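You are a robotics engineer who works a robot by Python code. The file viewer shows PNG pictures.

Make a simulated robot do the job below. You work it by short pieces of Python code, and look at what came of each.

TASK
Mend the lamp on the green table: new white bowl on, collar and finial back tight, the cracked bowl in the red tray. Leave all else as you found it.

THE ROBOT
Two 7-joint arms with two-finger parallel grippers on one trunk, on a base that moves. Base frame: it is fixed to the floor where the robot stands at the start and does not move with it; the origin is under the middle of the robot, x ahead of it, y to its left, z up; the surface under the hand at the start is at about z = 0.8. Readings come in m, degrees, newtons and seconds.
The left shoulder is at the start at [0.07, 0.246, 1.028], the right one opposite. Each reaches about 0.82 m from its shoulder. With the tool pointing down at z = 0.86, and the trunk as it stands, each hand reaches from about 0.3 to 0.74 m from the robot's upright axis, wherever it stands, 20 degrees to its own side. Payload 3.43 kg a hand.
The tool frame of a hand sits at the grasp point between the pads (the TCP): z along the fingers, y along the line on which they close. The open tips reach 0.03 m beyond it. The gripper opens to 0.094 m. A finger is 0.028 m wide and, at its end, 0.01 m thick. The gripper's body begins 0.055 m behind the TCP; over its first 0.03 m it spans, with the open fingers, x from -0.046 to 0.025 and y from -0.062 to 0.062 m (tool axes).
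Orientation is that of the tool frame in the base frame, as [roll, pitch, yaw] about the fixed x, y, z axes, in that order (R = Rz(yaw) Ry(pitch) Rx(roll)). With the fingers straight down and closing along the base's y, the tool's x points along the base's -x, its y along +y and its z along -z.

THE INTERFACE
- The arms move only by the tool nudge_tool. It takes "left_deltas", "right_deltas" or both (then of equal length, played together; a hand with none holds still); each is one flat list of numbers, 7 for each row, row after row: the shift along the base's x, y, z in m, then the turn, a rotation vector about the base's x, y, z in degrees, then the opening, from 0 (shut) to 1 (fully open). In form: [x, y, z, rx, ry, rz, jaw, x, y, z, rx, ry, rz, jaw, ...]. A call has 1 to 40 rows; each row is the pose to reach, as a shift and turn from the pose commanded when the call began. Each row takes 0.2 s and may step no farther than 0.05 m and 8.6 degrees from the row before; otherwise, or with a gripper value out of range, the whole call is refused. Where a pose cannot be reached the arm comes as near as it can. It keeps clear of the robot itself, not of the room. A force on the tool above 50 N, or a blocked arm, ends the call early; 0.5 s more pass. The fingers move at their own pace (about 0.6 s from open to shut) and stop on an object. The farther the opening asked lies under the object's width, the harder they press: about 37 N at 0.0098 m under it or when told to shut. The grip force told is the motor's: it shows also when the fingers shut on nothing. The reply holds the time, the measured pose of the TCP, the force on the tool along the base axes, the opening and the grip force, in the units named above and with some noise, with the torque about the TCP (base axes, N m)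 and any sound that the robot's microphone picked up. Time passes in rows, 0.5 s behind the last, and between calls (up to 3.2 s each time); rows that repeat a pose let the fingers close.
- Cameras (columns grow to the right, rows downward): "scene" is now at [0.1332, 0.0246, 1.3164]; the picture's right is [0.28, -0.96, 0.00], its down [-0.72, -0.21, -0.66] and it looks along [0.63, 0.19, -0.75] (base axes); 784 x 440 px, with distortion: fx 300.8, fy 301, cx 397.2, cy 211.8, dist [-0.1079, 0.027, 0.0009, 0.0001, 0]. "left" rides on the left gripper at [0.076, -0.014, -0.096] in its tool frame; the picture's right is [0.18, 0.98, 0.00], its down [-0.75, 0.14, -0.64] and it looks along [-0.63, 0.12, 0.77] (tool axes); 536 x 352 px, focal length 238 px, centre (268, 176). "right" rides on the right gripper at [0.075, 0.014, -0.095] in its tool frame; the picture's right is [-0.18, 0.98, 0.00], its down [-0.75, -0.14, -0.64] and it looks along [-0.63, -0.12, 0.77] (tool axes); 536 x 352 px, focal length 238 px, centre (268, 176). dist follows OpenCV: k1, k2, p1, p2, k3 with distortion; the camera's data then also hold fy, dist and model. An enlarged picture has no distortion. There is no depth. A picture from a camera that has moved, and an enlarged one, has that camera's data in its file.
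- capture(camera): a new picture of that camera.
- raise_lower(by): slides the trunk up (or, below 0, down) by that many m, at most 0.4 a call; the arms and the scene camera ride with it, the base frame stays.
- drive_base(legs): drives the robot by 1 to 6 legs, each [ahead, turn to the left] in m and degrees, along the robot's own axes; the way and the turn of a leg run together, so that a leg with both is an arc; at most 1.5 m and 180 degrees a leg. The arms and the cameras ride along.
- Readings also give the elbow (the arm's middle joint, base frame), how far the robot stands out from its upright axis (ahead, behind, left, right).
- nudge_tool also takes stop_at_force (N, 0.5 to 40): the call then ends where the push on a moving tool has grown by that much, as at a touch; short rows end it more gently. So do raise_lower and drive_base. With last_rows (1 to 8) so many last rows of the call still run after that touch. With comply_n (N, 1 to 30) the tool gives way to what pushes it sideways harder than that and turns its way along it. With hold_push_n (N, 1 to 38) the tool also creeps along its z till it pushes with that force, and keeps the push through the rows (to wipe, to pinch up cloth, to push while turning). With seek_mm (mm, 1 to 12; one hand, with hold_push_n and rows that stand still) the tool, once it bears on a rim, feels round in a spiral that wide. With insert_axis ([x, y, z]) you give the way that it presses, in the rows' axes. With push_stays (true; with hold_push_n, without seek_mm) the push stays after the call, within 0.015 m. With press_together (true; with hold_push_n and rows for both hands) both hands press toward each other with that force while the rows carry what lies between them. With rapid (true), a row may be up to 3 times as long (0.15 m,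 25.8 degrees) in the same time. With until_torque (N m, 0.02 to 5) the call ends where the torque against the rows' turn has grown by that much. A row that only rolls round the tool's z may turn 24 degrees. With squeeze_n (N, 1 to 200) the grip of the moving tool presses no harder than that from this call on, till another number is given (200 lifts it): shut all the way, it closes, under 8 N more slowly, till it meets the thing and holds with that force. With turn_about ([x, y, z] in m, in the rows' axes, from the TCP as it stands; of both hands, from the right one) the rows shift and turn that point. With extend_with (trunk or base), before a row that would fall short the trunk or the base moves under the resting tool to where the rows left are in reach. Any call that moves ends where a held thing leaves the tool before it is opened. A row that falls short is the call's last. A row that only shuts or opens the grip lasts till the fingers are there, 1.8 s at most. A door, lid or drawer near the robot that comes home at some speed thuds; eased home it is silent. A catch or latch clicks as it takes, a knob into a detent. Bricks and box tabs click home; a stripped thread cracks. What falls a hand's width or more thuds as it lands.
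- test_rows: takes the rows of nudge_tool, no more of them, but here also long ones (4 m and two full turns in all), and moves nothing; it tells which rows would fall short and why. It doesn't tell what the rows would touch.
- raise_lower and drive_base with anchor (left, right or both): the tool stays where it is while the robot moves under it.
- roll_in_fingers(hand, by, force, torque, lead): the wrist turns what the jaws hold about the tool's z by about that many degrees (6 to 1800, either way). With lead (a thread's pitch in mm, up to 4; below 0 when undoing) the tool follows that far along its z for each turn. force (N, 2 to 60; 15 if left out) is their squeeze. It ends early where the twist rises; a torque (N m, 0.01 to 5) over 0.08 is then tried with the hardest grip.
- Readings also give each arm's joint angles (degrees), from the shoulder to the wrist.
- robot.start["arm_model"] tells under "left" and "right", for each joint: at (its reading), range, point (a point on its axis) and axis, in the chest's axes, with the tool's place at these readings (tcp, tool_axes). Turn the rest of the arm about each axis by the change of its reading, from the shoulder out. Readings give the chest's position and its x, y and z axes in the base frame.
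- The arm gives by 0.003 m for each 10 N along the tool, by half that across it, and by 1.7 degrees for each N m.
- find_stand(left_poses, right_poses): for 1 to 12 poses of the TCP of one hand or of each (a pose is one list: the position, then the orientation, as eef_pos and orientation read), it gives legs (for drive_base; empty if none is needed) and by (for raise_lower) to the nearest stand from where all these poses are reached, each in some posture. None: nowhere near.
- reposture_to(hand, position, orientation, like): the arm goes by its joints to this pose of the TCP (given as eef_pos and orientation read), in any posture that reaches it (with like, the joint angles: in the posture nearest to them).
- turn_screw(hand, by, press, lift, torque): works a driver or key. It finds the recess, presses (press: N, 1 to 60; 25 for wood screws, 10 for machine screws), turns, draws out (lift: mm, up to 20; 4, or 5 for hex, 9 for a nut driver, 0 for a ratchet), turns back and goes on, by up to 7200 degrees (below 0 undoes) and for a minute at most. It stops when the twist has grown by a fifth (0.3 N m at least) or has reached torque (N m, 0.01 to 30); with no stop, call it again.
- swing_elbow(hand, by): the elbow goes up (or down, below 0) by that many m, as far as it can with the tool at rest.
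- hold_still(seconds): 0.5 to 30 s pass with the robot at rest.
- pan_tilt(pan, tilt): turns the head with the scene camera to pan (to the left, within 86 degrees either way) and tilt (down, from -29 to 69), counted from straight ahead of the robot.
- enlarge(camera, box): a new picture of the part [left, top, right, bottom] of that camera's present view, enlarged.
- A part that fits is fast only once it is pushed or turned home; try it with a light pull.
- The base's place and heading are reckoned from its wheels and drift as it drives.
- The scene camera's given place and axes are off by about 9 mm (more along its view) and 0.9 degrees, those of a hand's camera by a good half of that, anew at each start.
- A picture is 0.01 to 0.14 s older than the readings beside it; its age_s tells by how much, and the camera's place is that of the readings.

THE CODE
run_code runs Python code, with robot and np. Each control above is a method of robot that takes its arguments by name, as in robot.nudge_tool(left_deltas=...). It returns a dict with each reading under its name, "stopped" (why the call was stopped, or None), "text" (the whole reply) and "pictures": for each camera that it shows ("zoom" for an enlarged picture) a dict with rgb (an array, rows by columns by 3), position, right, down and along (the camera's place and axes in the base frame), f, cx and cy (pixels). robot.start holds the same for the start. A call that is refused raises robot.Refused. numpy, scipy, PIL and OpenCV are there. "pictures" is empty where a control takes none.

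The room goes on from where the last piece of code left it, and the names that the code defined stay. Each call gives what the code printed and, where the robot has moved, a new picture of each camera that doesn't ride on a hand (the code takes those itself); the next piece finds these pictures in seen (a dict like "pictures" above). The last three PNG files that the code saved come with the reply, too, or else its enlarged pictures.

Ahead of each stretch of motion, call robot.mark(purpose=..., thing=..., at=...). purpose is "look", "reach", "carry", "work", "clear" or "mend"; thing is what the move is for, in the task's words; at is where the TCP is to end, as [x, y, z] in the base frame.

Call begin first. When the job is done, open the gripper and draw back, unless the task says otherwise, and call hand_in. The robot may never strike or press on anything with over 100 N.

Request:
begin()

```text
The code runs in /workdir/runs/start0.
time_s: 0.0
left_eef_pos: [0.4856, 0.3201, 1.0475]
left_orientation: [180.0, 0.1, 180.0]
left_contact_force: [0.2, 0.3, -0.5]
left_wrist_torque: [-0.03, -0.03, -0.03]
left_gripper_width: 0.0941
left_finger_force: 0.1
left_joint angles: [167.9, 4.1, -8.3, 93.8, 23.2, -87.5, 17.3]
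left_elbow: [0.1615, 0.2697, 1.3025]
right_eef_pos: [0.3558, -0.0526, 1.0579]
right_orientation: [179.9, 0.1, 179.9]
right_contact_force: [-0.1, 0.0, -0.5]
right_wrist_torque: [0.0, -0.01, -0.03]
right_gripper_width: 0.094
right_finger_force: 0.0
right_joint angles: [141.1, 30.4, 76.3, 109.9, 100.4, 108.8, -141.1]
right_elbow: [0.2458, -0.367, 1.2299]
trunk travel left (down, up): [-0.608, 0.232]
robot x, y, heading: [-0.0014, 0.0022, 0.2]
stands out: [0.536, 0.272, 0.382, 0.434]
chest position: [0.0007, 0.0, 1.0289]
chest axes: [[1.0, 0.0, -0.0001], [0.0, 1.0, 0.0], [0.0001, 0.0, 1.0]]
head pan, tilt: [16.5, 48.8]
at 0 s; pictures: scene
```

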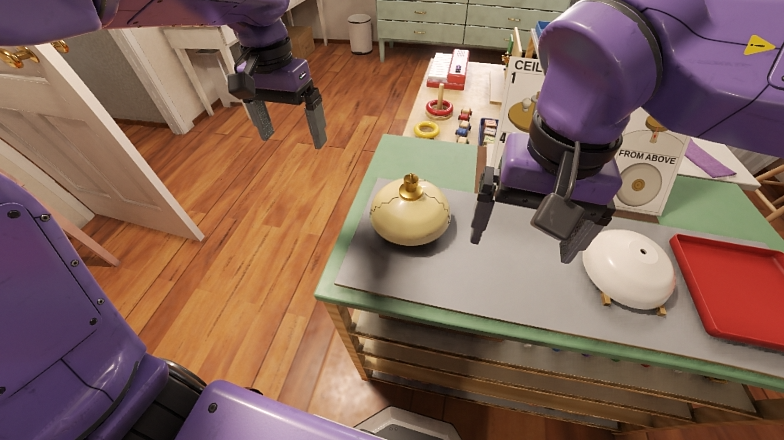

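```python
from PIL import Image
import json
def save(p,name,scale=1):
    im=Image.fromarray(p['rgb'])
    if scale!=1: im=im.resize((int(im.width*scale),int(im.height*scale)),Image.LANCZOS)
    im.save(name)
print(robot.start.keys())
print(robot.start['arm_model'])
p=robot.start['pictures']['scene']; print({k:v for k,v in p.items() if k!='rgb'})
r=robot.enlarge(camera='scene',box=[350,160,470,260]); z=r['pictures']['zoom']; print({k:v for k,v in z.items() if k!='rgb'}, z['rgb'].shape); save(z,'a.png')
r=robot.capture(camera='left'); save(r['pictures']['left'],'b.png',2)
r=robot.capture(camera='right'); save(r['pictures']['right'],'c.png',2)
```

```text
dict_keys(['stopped', 'text', 'time_s', 'left_eef_pos', 'left_orientation', 'left_contact_force', 'left_wrist_torque', 'left_gripper_width', 'left_finger_force', 'left_joint angles', 'left_elbow', 'right_eef_pos', 'right_orientation', 'right_contact_force', 'right_wrist_torque', 'right_gripper_width', 'right_finger_force', 'right_joint angles', 'right_elbow', 'trunk travel left (down, up)', 'robot x, y, heading', 'stands out', 'chest position', 'chest axes', 'head pan, tilt', 'pictures', 'arm_model'])
{'left': {'at': [167.85, 4.14, -8.28, 93.8, 23.23, -87.51, 17.29], 'range': [[-66.0, 170.0], [-23.0, 147.0], [-147.0, 147.0], [2.0, 144.0], [-164.0, 164.0], [-164.0, 164.0], [-172.0, 172.0]], 'point': [[0.0699, 0.177, 0.0001], [0.0699, 0.2462, 0.0001], [0.0881, 0.2525, 0.0848], [0.1592, 0.2714, 0.2759], [0.2689, 0.2886, 0.2741], [0.4848, 0.3201, 0.2099], [0.4849, 0.3201, 0.1549]], 'axis': [[0.0, -1.0, 0.0], [-0.9776, 0.0, 0.2103], [-0.2097, -0.0721, -0.9751], [-0.1557, 0.987, -0.0395], [-0.9492, -0.1385, 0.2824], [-0.2575, -0.8268, 0.5001], [-0.0003, 0.0, 1.0]], 'slides': [False, False, False, False, False, False, False], 'tcp':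 [0.4849, 0.3201, 0.0199], 'tool_axes': [[-1.0, -0.0001, -0.0003], [-0.0001, 1.0, 0.0], [0.0003, 0.0, -1.0]]}, 'right': {'at': [141.09, 30.38, 76.31, 109.9, 100.35, 108.77, -141.07], 'range': [[-66.0, 170.0], [-23.0, 147.0], [-147.0, 147.0], [2.0, 144.0], [-164.0, 164.0], [-164.0, 164.0], [-172.0, 172.0]], 'point': [[0.0699, -0.1771, 0.0001], [0.0699, -0.2463, 0.0001], [0.1169, -0.2903, 0.0584], [0.2414, -0.3679, 0.2014], [0.2913, -0.2708, 0.2215], [0.3547, -0.0524, 0.2196], [0.3548, -0.0524, 0.1646]], 'axis': [[0.0, -1.0, 0.0], [0.7782, 0.0, -0.6281], [0.5418, -0.5058, 0.6713], [-0.6809, 0.2041, 0.7034], [0.2789, 0.9603, -0.0087], [-0.5433, 0.6742, -0.5003], [0.0005, 0.0002, -1.0]], 'slides': [False, False, False, False, False, False, False], 'tcp': [0.3548, -0.0523, 0.0296], 'tool_axes': [[-1.0, 0.0009, -0.0005], [0.0009, 1.0, 0.0001], [0.0005, 0.0002, -1.0]]}}
{'position': array([0.1332, 0.0246, 1.3164]), 'right': array([ 0.2835, -0.959 ,  0.    ]), 'down': array([-0.7215, -0.2133, -0.6587]), 'along': array([ 0.6317,  0.1867, -0.7524]), 'f': 300.8, 'cx': 397.2, 'cy': 211.8, 'fy': 301.0, 'dist': array([-1.079e-01,  2.700e-02,  9.000e-04,  1.000e-04,  0.000e+00]), 'model': 'radial', 'age_s': 0.037}
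{'position': array([0.1332, 0.0246, 1.3164]), 'right': array([ 0.2835, -0.959 ,  0.    ]), 'down': array([-0.7215, -0.2133, -0.6587]), 'along': array([ 0.6317,  0.1867, -0.7524]), 'f': 1322.0, 'cx': 334.8, 'cy': 230.0, 'age_s': 0.037} (443, 784, 3)
at 0 s; pictures: a.png, b.png, c.png
```

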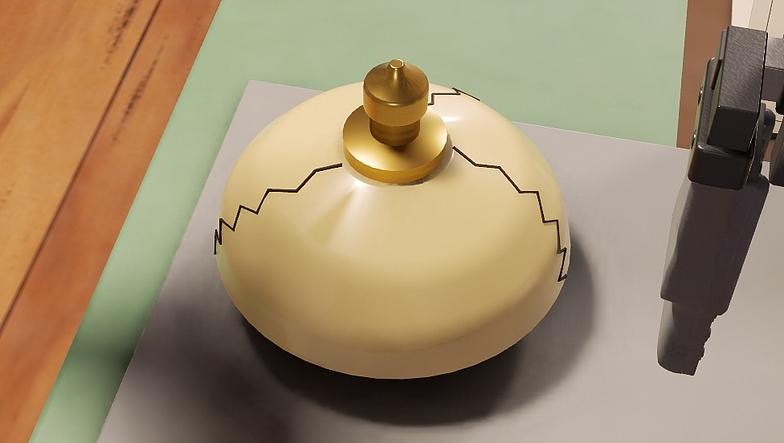

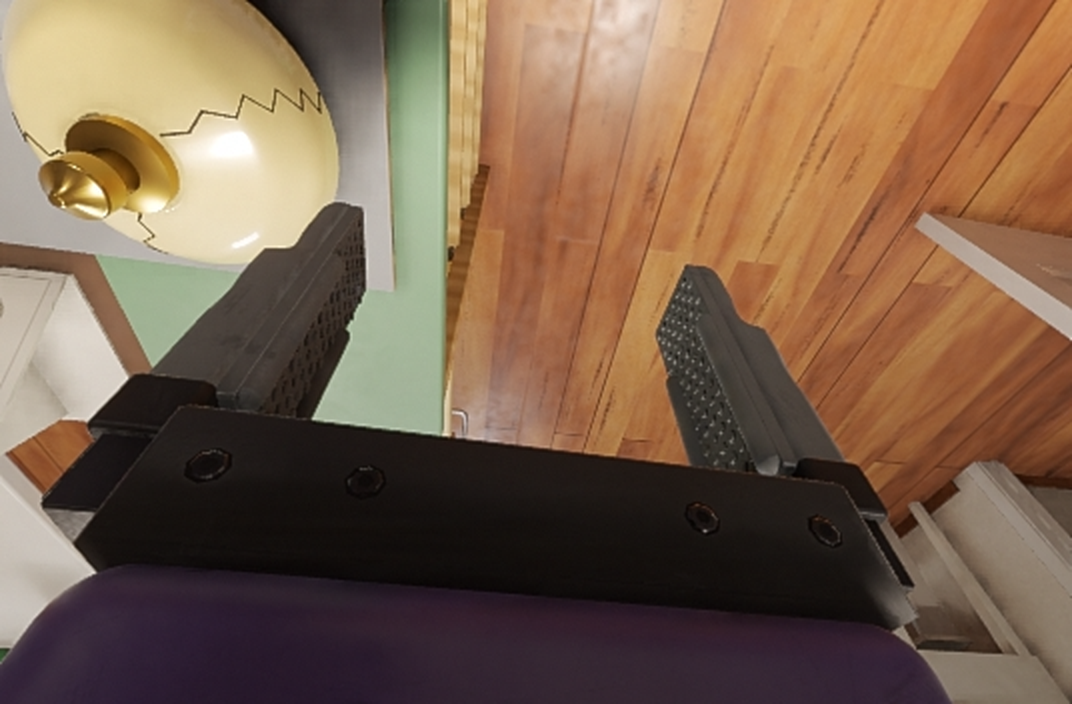

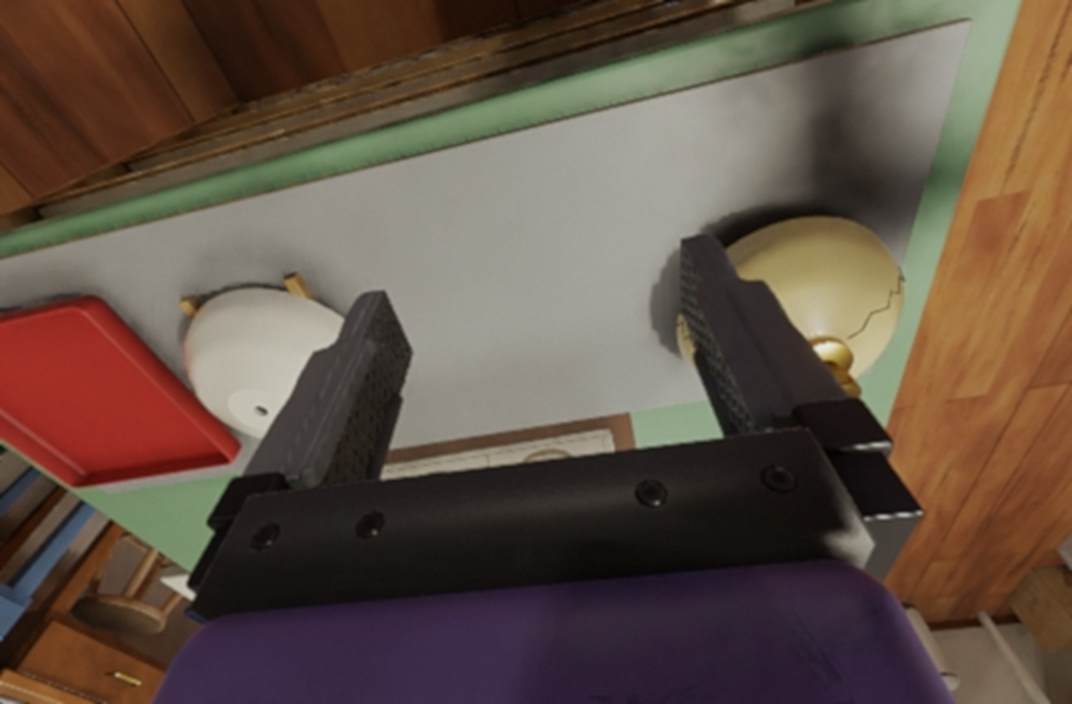

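```python
r=robot.enlarge(camera='scene',box=[480,40,720,230]); z=r['pictures']['zoom']; save(z,'a.png',1.5)
r=robot.enlarge(camera='scene',box=[565,215,700,325]); z=r['pictures']['zoom']; save(z,'b.png',1.5); zw=z
print({k:v for k,v in z.items() if k!='rgb'}, z['rgb'].shape)
r=robot.enlarge(camera='scene',box=[640,210,784,370]); z=r['pictures']['zoom']; save(z,'c.png',1.5); zt=z
print({k:v for k,v in z.items() if k!='rgb'}, z['rgb'].shape)
```

```text
{'position': array([0.1332, 0.0246, 1.3164]), 'right': array([ 0.2835, -0.959 ,  0.    ]), 'down': array([-0.7215, -0.2133, -0.6587]), 'along': array([ 0.6317,  0.1867, -0.7524]), 'f': 1095.2, 'cx': -534.8, 'cy': -11.6, 'age_s': 0.037} (443, 784, 3)
{'position': array([0.1332, 0.0246, 1.3164]), 'right': array([ 0.2835, -0.959 ,  0.    ]), 'down': array([-0.7215, -0.2133, -0.6587]), 'along': array([ 0.6317,  0.1867, -0.7524]), 'f': 746.6, 'cx': -336.1, 'cy': 6.6, 'age_s': 0.037} (443, 784, 3)
at 0 s; pictures: a.png, b.png, c.png
```

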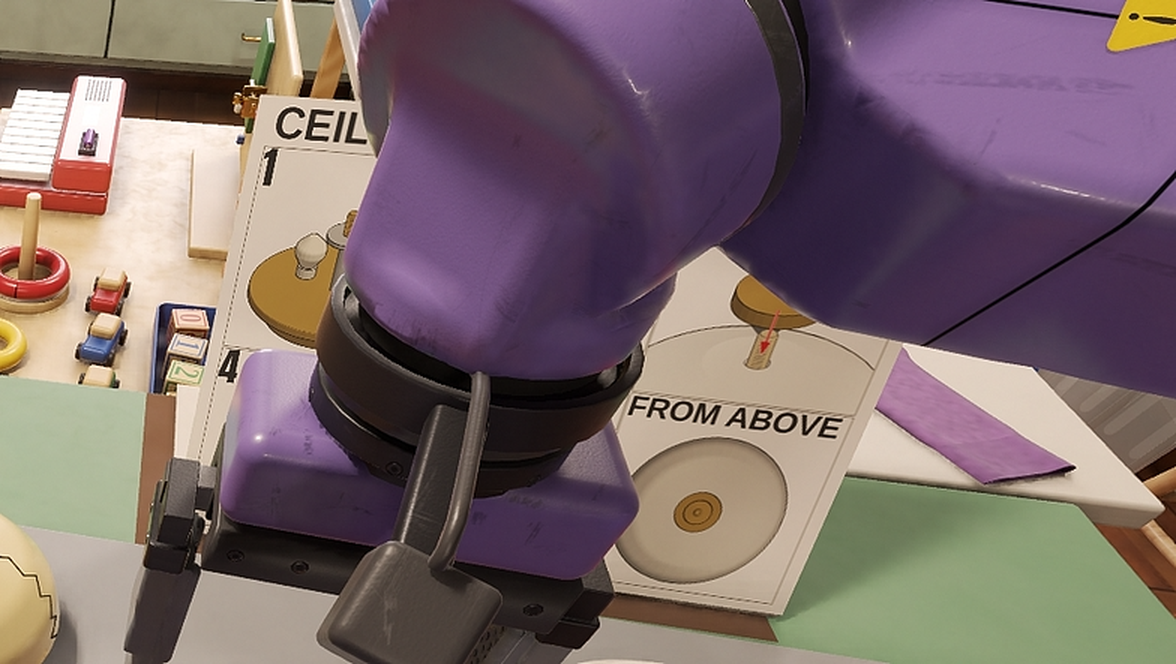

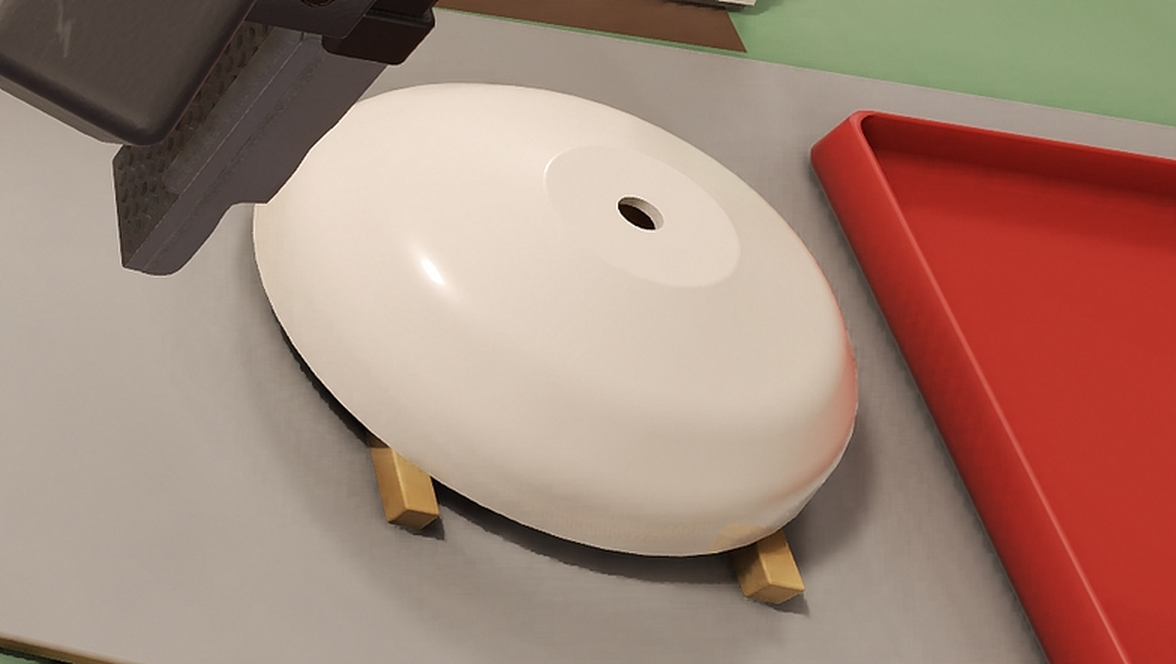

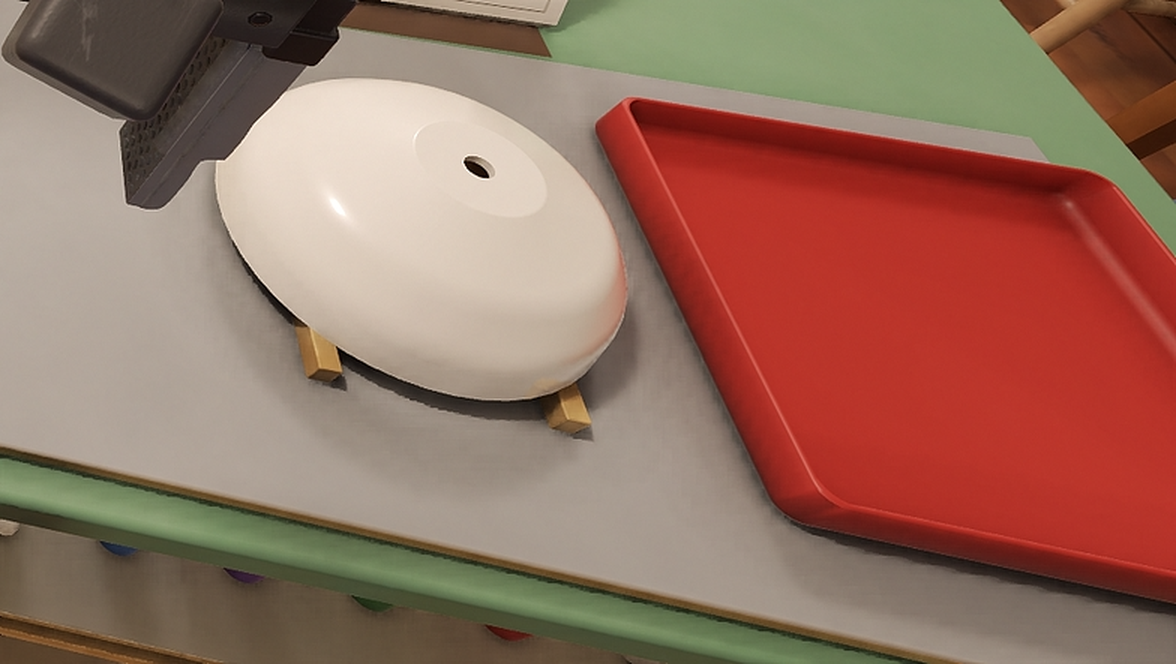

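```python
import cv2
from scipy.spatial.transform import Rotation as Rot
from scipy.optimize import least_squares
def ray(p,u,v):
    fy=p.get('fy',p['f'])
    if 'dist' in p and p['dist'] is not None:
        K=np.array([[p['f'],0,p['cx']],[0,fy,p['cy']],[0,0,1]])
        x,y=cv2.undistortPointsIter(np.array([[[u,v]]],float),K,np.array(p['dist']),None,None,(3,100,1e-9))[0,0]
    else:
        x=(u-p['cx'])/p['f']; y=(v-p['cy'])/fy
    d=np.array(p['along'])+x*np.array(p['right'])+y*np.array(p['down'])
    return np.array(p['position']),d/np.linalg.norm(d)
def onz(p,u,v,z):
    o,d=ray(p,u,v); return o+d*(z-o[2])/d[2]
def proj(p,P):
    P=np.atleast_2d(P)-np.array(p['position'])
    Z=P@np.array(p['along']); x=P@np.array(p['right'])/Z; y=P@np.array(p['down'])/Z
    if 'dist' in p and p['dist'] is not None:
        k1,k2,p1,p2,k3=p['dist']; r2=x*x+y*y; s=1+k1*r2+k2*r2*r2+k3*r2**3
        x,y=x*s+2*p1*x*y+p2*(r2+2*x*x), y*s+p1*(r2+2*y*y)+2*p2*x*y
    return np.stack([p['cx']+p['f']*x,p['cy']+p.get('fy',p['f'])*y],-1)
def tri(*obs):
    A=np.zeros((3,3));b=np.zeros(3);rs=[ray(*o) for o in obs]
    for o,d in rs:
        M=np.eye(3)-np.outer(d,d);A+=M;b+=M@o
    X=np.linalg.solve(A,b)
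    return X,[np.linalg.norm(np.cross(X-o,d)) for o,d in rs]
def zoom(cam,box):
    return robot.enlarge(camera=cam,box=box)['pictures']['zoom']
def info(p): return {k:v for k,v in p.items() if k!='rgb'}, p['rgb'].shape
np.set_printoptions(precision=4,suppress=True)
zs_fin=zoom('scene',[375,165,447,205]); save(zs_fin,'a.png',1.5); print(info(zs_fin))
zl_fin=zoom('left',[0,40,110,125]); save(zl_fin,'b.png',2); print(info(zl_fin))
zl_bowl=zoom('left',[0,0,230,160]); save(zl_bowl,'c.png',2); print(info(zl_bowl))
zs_bowl=zoom('scene',[350,160,470,260])
```

```text
({'position': array([0.1332, 0.0246, 1.3164]), 'right': array([ 0.2835, -0.959 ,  0.    ]), 'down': array([-0.7215, -0.2133, -0.6587]), 'along': array([ 0.6317,  0.1867, -0.7524]), 'f': 3257.1, 'cx': 241.2, 'cy': 513.5, 'age_s': 0.037}, (443, 784, 3))
({'position': array([0.4085, 0.3045, 1.142 ]), 'right': array([-0.1841,  0.9829, -0.0014]), 'down': array([0.7532, 0.142 , 0.6423]), 'along': array([ 0.6315,  0.1172, -0.7665]), 'f': 983.4, 'cx': 1109.8, 'cy': 563.2, 'age_s': 0.037}, (352, 536, 3))
({'position': array([0.4085, 0.3045, 1.142 ]), 'right': array([-0.1841,  0.9829, -0.0014]), 'down': array([0.7532, 0.142 , 0.6423]), 'along': array([ 0.6315,  0.1172, -0.7665]), 'f': 522.4, 'cx': 589.6, 'cy': 387.2, 'age_s': 0.037}, (352, 536, 3))
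at 0 s; pictures: a.png, b.png, c.png
```

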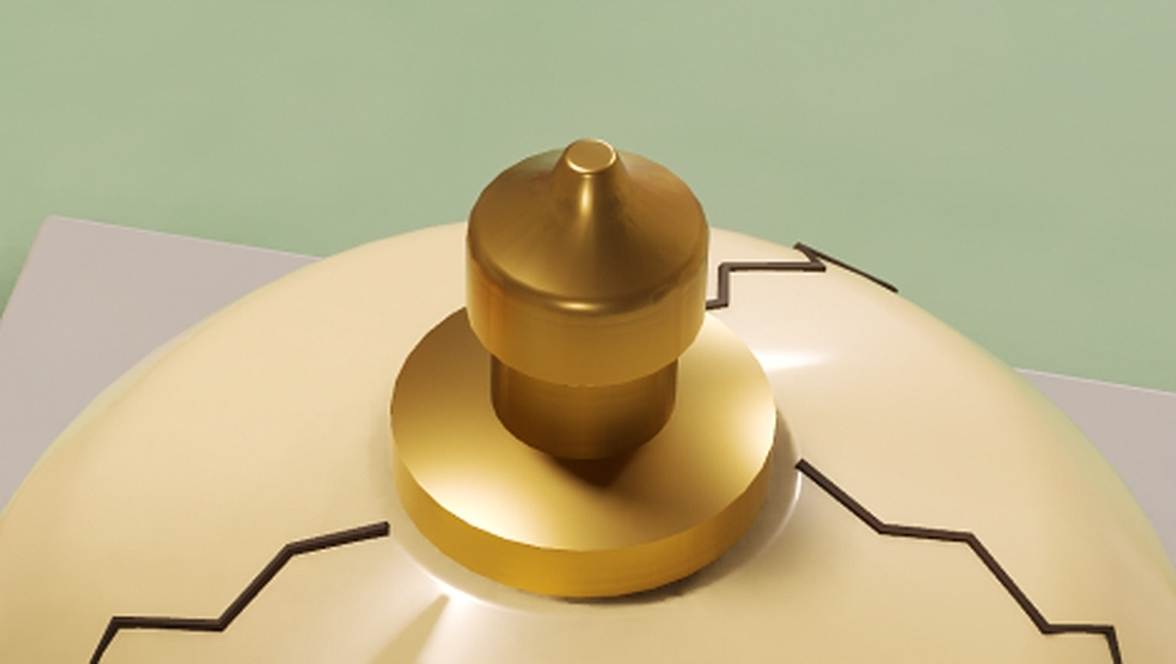

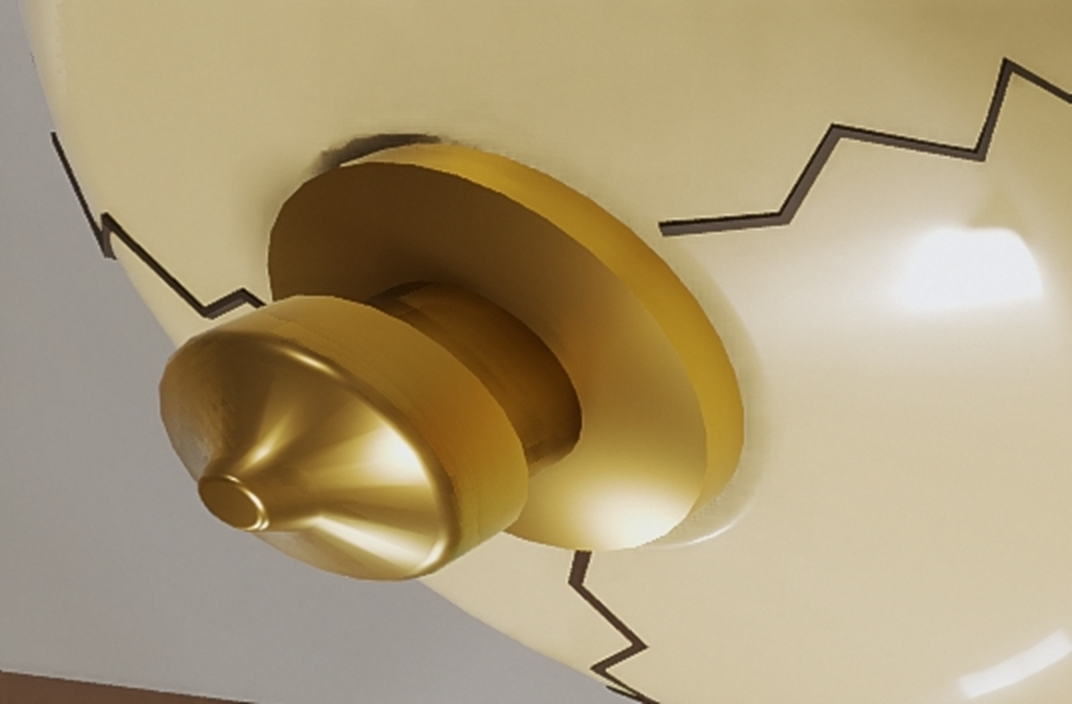

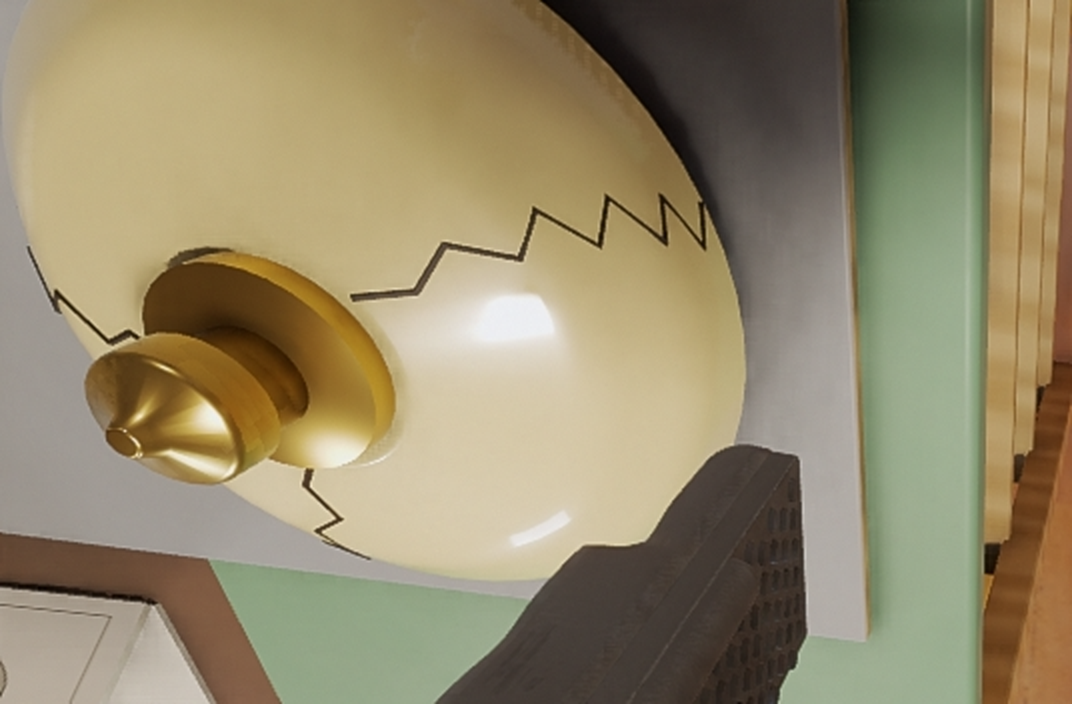

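```python
print('tip',tri((zs_fin,591/1.5,156/1.5),(zl_fin,231/2,503/2)))
print('crack1 end',tri((zs_fin,388/1.5,527/1.5),(zl_fin,661/2,229/2)))
print('crack1 k1',tri((zs_fin,290/1.5,549/1.5),(zl_fin,785/2,218/2)))
print('crack1 k2',tri((zs_fin,221/1.5,625/1.5),(zl_fin,835/2,130/2)))
print('board far-left corner',tri((zs_fin,49/1.5,215/1.5),(zl_bowl,868/2,641/2)))
zr_w=zoom('right',[70,120,210,230]); save(zr_w,'a.png',2); print(info(zr_w))
zr_l=zoom('right',[320,0,536,210]); save(zr_l,'b.png',2); print(info(zr_l))
zs_c=zoom('scene',[300,160,500,320]); save(zs_c,'c.png',1.5); print(info(zs_c))
```

```text
tip (array([0.5286, 0.1173, 0.9501]), [np.float64(0.004974372529834376), np.float64(0.004974372529834289)])
crack1 end (array([0.5114, 0.1363, 0.9028]), [np.float64(0.005116207396381815), np.float64(0.005116207396381771)])
crack1 k1 (array([0.5093, 0.1478, 0.8979]), [np.float64(0.005077998912002785), np.float64(0.005077998912002856)])
crack1 k2 (array([0.4996, 0.1534, 0.8934]), [np.float64(0.0049968383028945644), np.float64(0.00499683830289466)])
board far-left corner (array([0.6421, 0.2271, 0.8143]), [np.float64(0.004954522322105854), np.float64(0.00495452232210589)])
({'position': array([ 0.279 , -0.0372,  1.1513]), 'right': array([ 0.1839,  0.9829, -0.0001]), 'down': array([ 0.7536, -0.141 ,  0.6421]), 'along': array([ 0.6311, -0.1181, -0.7667]), 'f': 759.9, 'cx': 677.6, 'cy': 179.2, 'age_s': 0.018}, (352, 536, 3))
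({'position': array([ 0.279 , -0.0372,  1.1513]), 'right': array([ 0.1839,  0.9829, -0.0001]), 'down': array([ 0.7536, -0.141 ,  0.6421]), 'along': array([ 0.6311, -0.1181, -0.7667]), 'f': 398.0, 'cx': 86.8, 'cy': 295.0, 'age_s': 0.018}, (352, 536, 3))
({'position': array([0.1332, 0.0246, 1.3164]), 'right': array([ 0.2835, -0.959 ,  0.    ]), 'down': array([-0.7215, -0.2133, -0.6587]), 'along': array([ 0.6317,  0.1867, -0.7524]), 'f': 815.8, 'cx': 383.9, 'cy': 142.6, 'age_s': 0.037}, (443, 784, 3))
at 0 s; pictures: a.png, b.png, c.png
```

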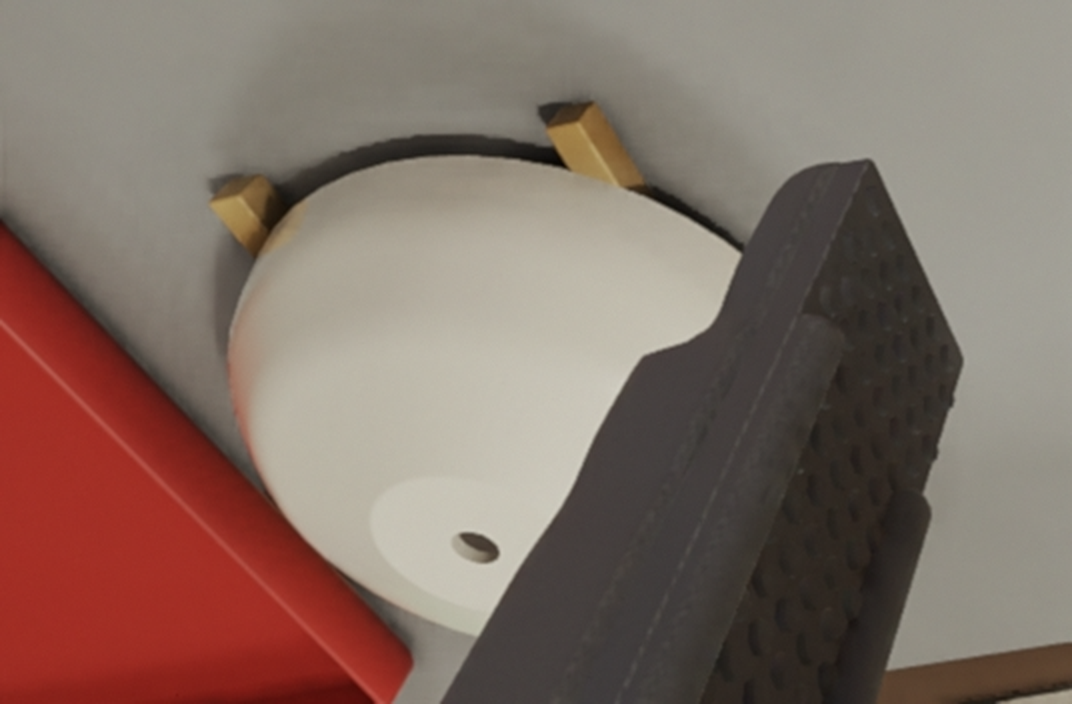

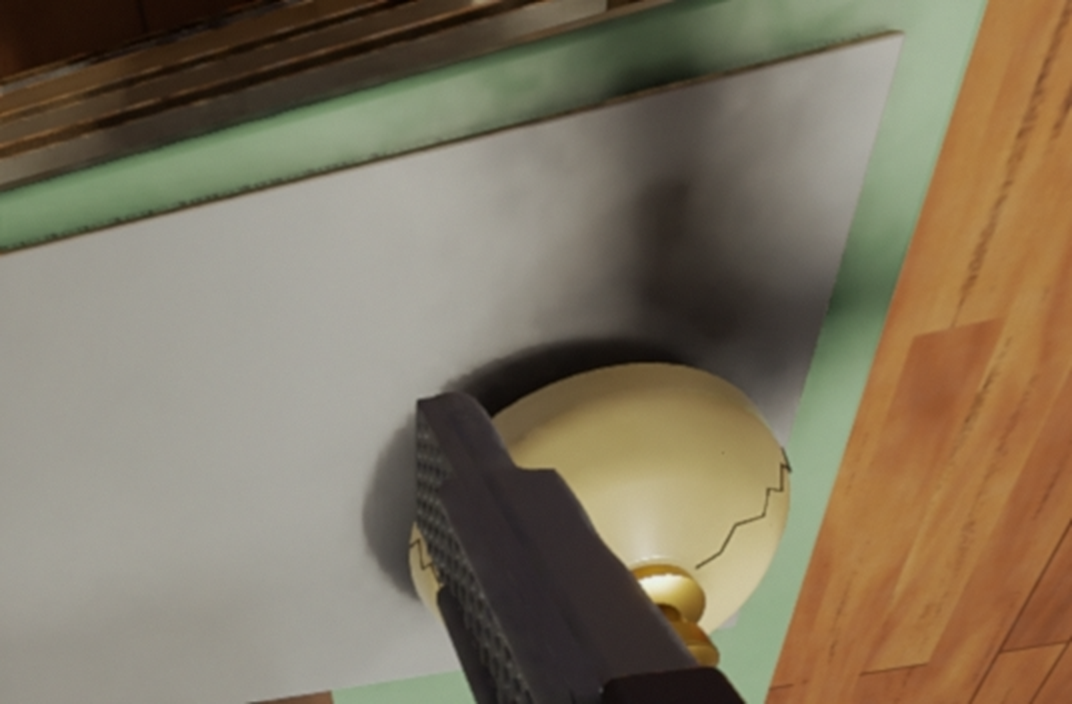

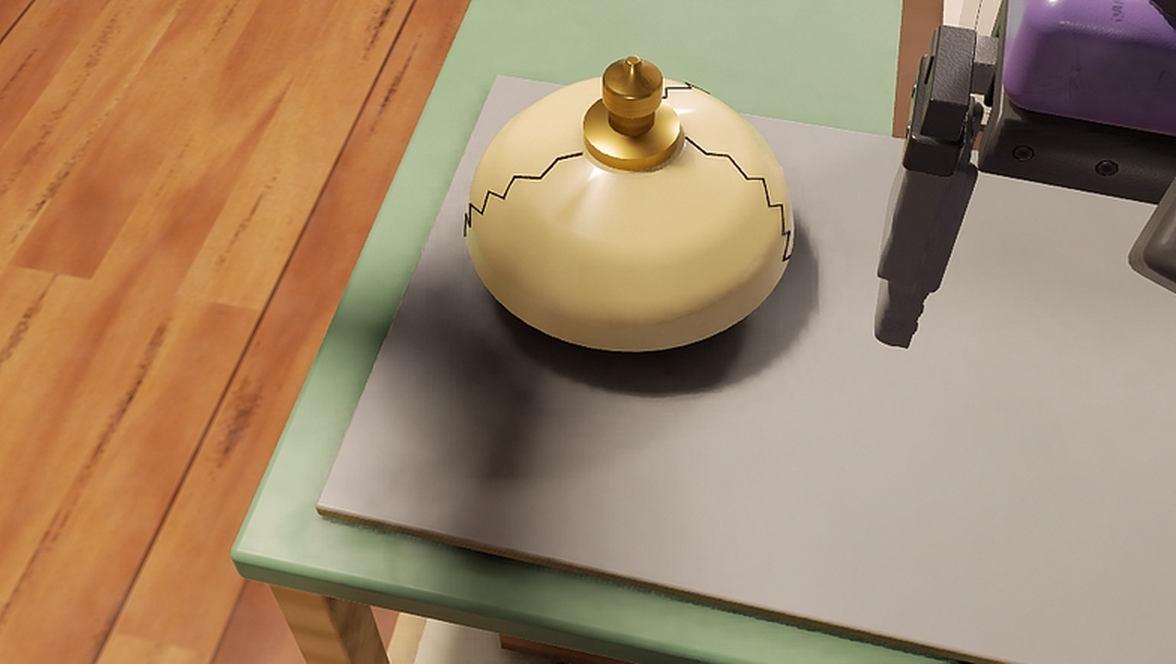

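```python
st0=robot.start
def toolR(st,h): return Rot.from_euler('xyz',st[h+'_orientation'],degrees=True).as_matrix()
zs_lf=zoom('scene',[235,80,345,160]); save(zs_lf,'a.png',1.5); print(info(zs_lf))
zs_rf=zoom('scene',[460,180,620,275]); save(zs_rf,'b.png',1.5); print(info(zs_rf))
for h,z in (('left',zs_lf),('right',zs_rf)):
    R=toolR(st0,h);P=np.array(st0[h+'_eef_pos'])
    for sy in(-1,1):
        for sx in (-1,1):
            print(h,sx,sy,proj(z,P+R@np.array([sx*.014,sy*.047,.03]))*1.5)
print('hole',tri((zw,641/1.5,213/1.5),(zr_w,476/2,547/2)))
print('near-left corner',tri((zs_c,317/1.5,507/1.5),(zr_l,903/2,34/2)))
print('crack1 end',tri((zs_fin,388/1.5,527/1.5),(zr_l,697/2,568/2)),tri((zl_fin,661/2,229/2),(zr_l,697/2,568/2)))
```

```text
({'position': array([0.1332, 0.0246, 1.3164]), 'right': array([ 0.2835, -0.959 ,  0.    ]), 'down': array([-0.7215, -0.2133, -0.6587]), 'along': array([ 0.6317,  0.1867, -0.7524]), 'f': 1536.1, 'cx': 962.6, 'cy': 709.7, 'age_s': 0.037}, (443, 784, 3))
({'position': array([0.1332, 0.0246, 1.3164]), 'right': array([ 0.2835, -0.959 ,  0.    ]), 'down': array([-0.7215, -0.2133, -0.6587]), 'along': array([ 0.6317,  0.1867, -0.7524]), 'f': 1322.0, 'cx': -267.3, 'cy': 149.1, 'age_s': 0.037}, (443, 784, 3))
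left -1 -1 [[827.8386 512.1522]]
left 1 -1 [[767.7192 588.1609]]
left -1 1 [[449.4115 441.9932]]
left 1 1 [[378.1026 512.8845]]
right -1 -1 [[674.0816 488.5727]]
right 1 -1 [[683.6951 626.0412]]
right -1 1 [[126.8041 364.294 ]]
right 1 1 [[107.7995 488.3548]]
hole (array([ 0.5595, -0.3531,  0.847 ]), [np.float64(0.005011927597594144), np.float64(0.005011927597594209)])
near-left corner (array([0.3574, 0.2149, 0.804 ]), [np.float64(0.00038677426766264936), np.float64(0.00038677426766275074)])
crack1 end (array([0.5188, 0.1359, 0.8978]), [np.float64(0.002625910948861414), np.float64(0.002625910948861577)]) (array([0.5117, 0.1347, 0.8976]), [np.float64(0.0029771848891149417), np.float64(0.002977184889115078)])
at 0 s; pictures: a.png, b.png
```

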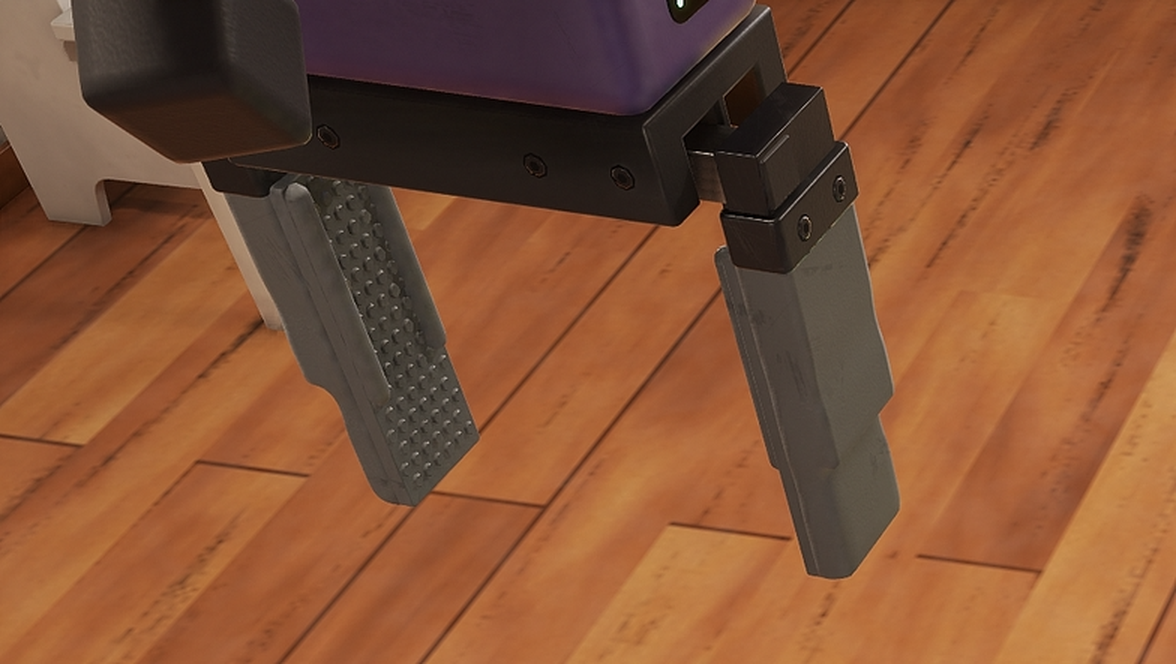

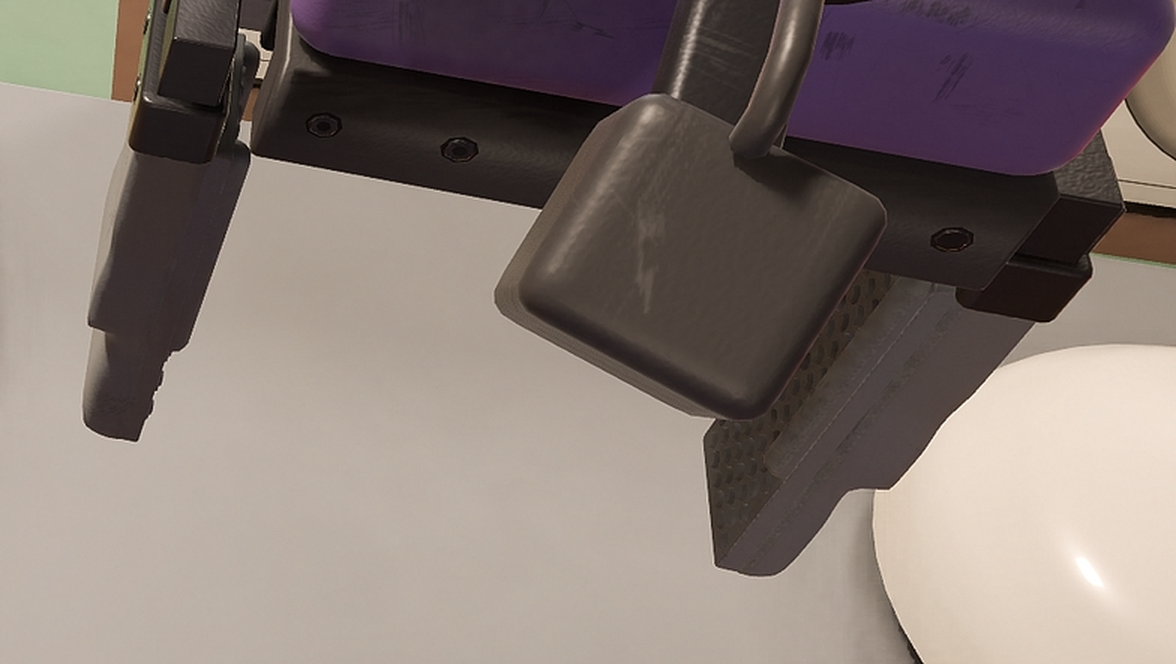

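```python
zl_f=zoom('left',[90,90,430,290]); save(zl_f,'a.png',2.5); print(info(zl_f))
zr_f=zoom('right',[110,100,420,290]); save(zr_f,'b.png',2.5); print(info(zr_f))
```

```text
({'position': array([0.4085, 0.3045, 1.142 ]), 'right': array([-0.1841,  0.9829, -0.0014]), 'down': array([0.7532, 0.142 , 0.6423]), 'along': array([ 0.6315,  0.1172, -0.7665]), 'f': 374.4, 'cx': 280.6, 'cy': 153.9, 'age_s': 0.037}, (352, 536, 3))
({'position': array([ 0.279 , -0.0372,  1.1513]), 'right': array([ 0.1839,  0.9829, -0.0001]), 'down': array([ 0.7536, -0.141 ,  0.6421]), 'along': array([ 0.6311, -0.1181, -0.7667]), 'f': 410.6, 'cx': 273.2, 'cy': 143.1, 'age_s': 0.018}, (352, 536, 3))
at 0 s; pictures: a.png, b.png
```

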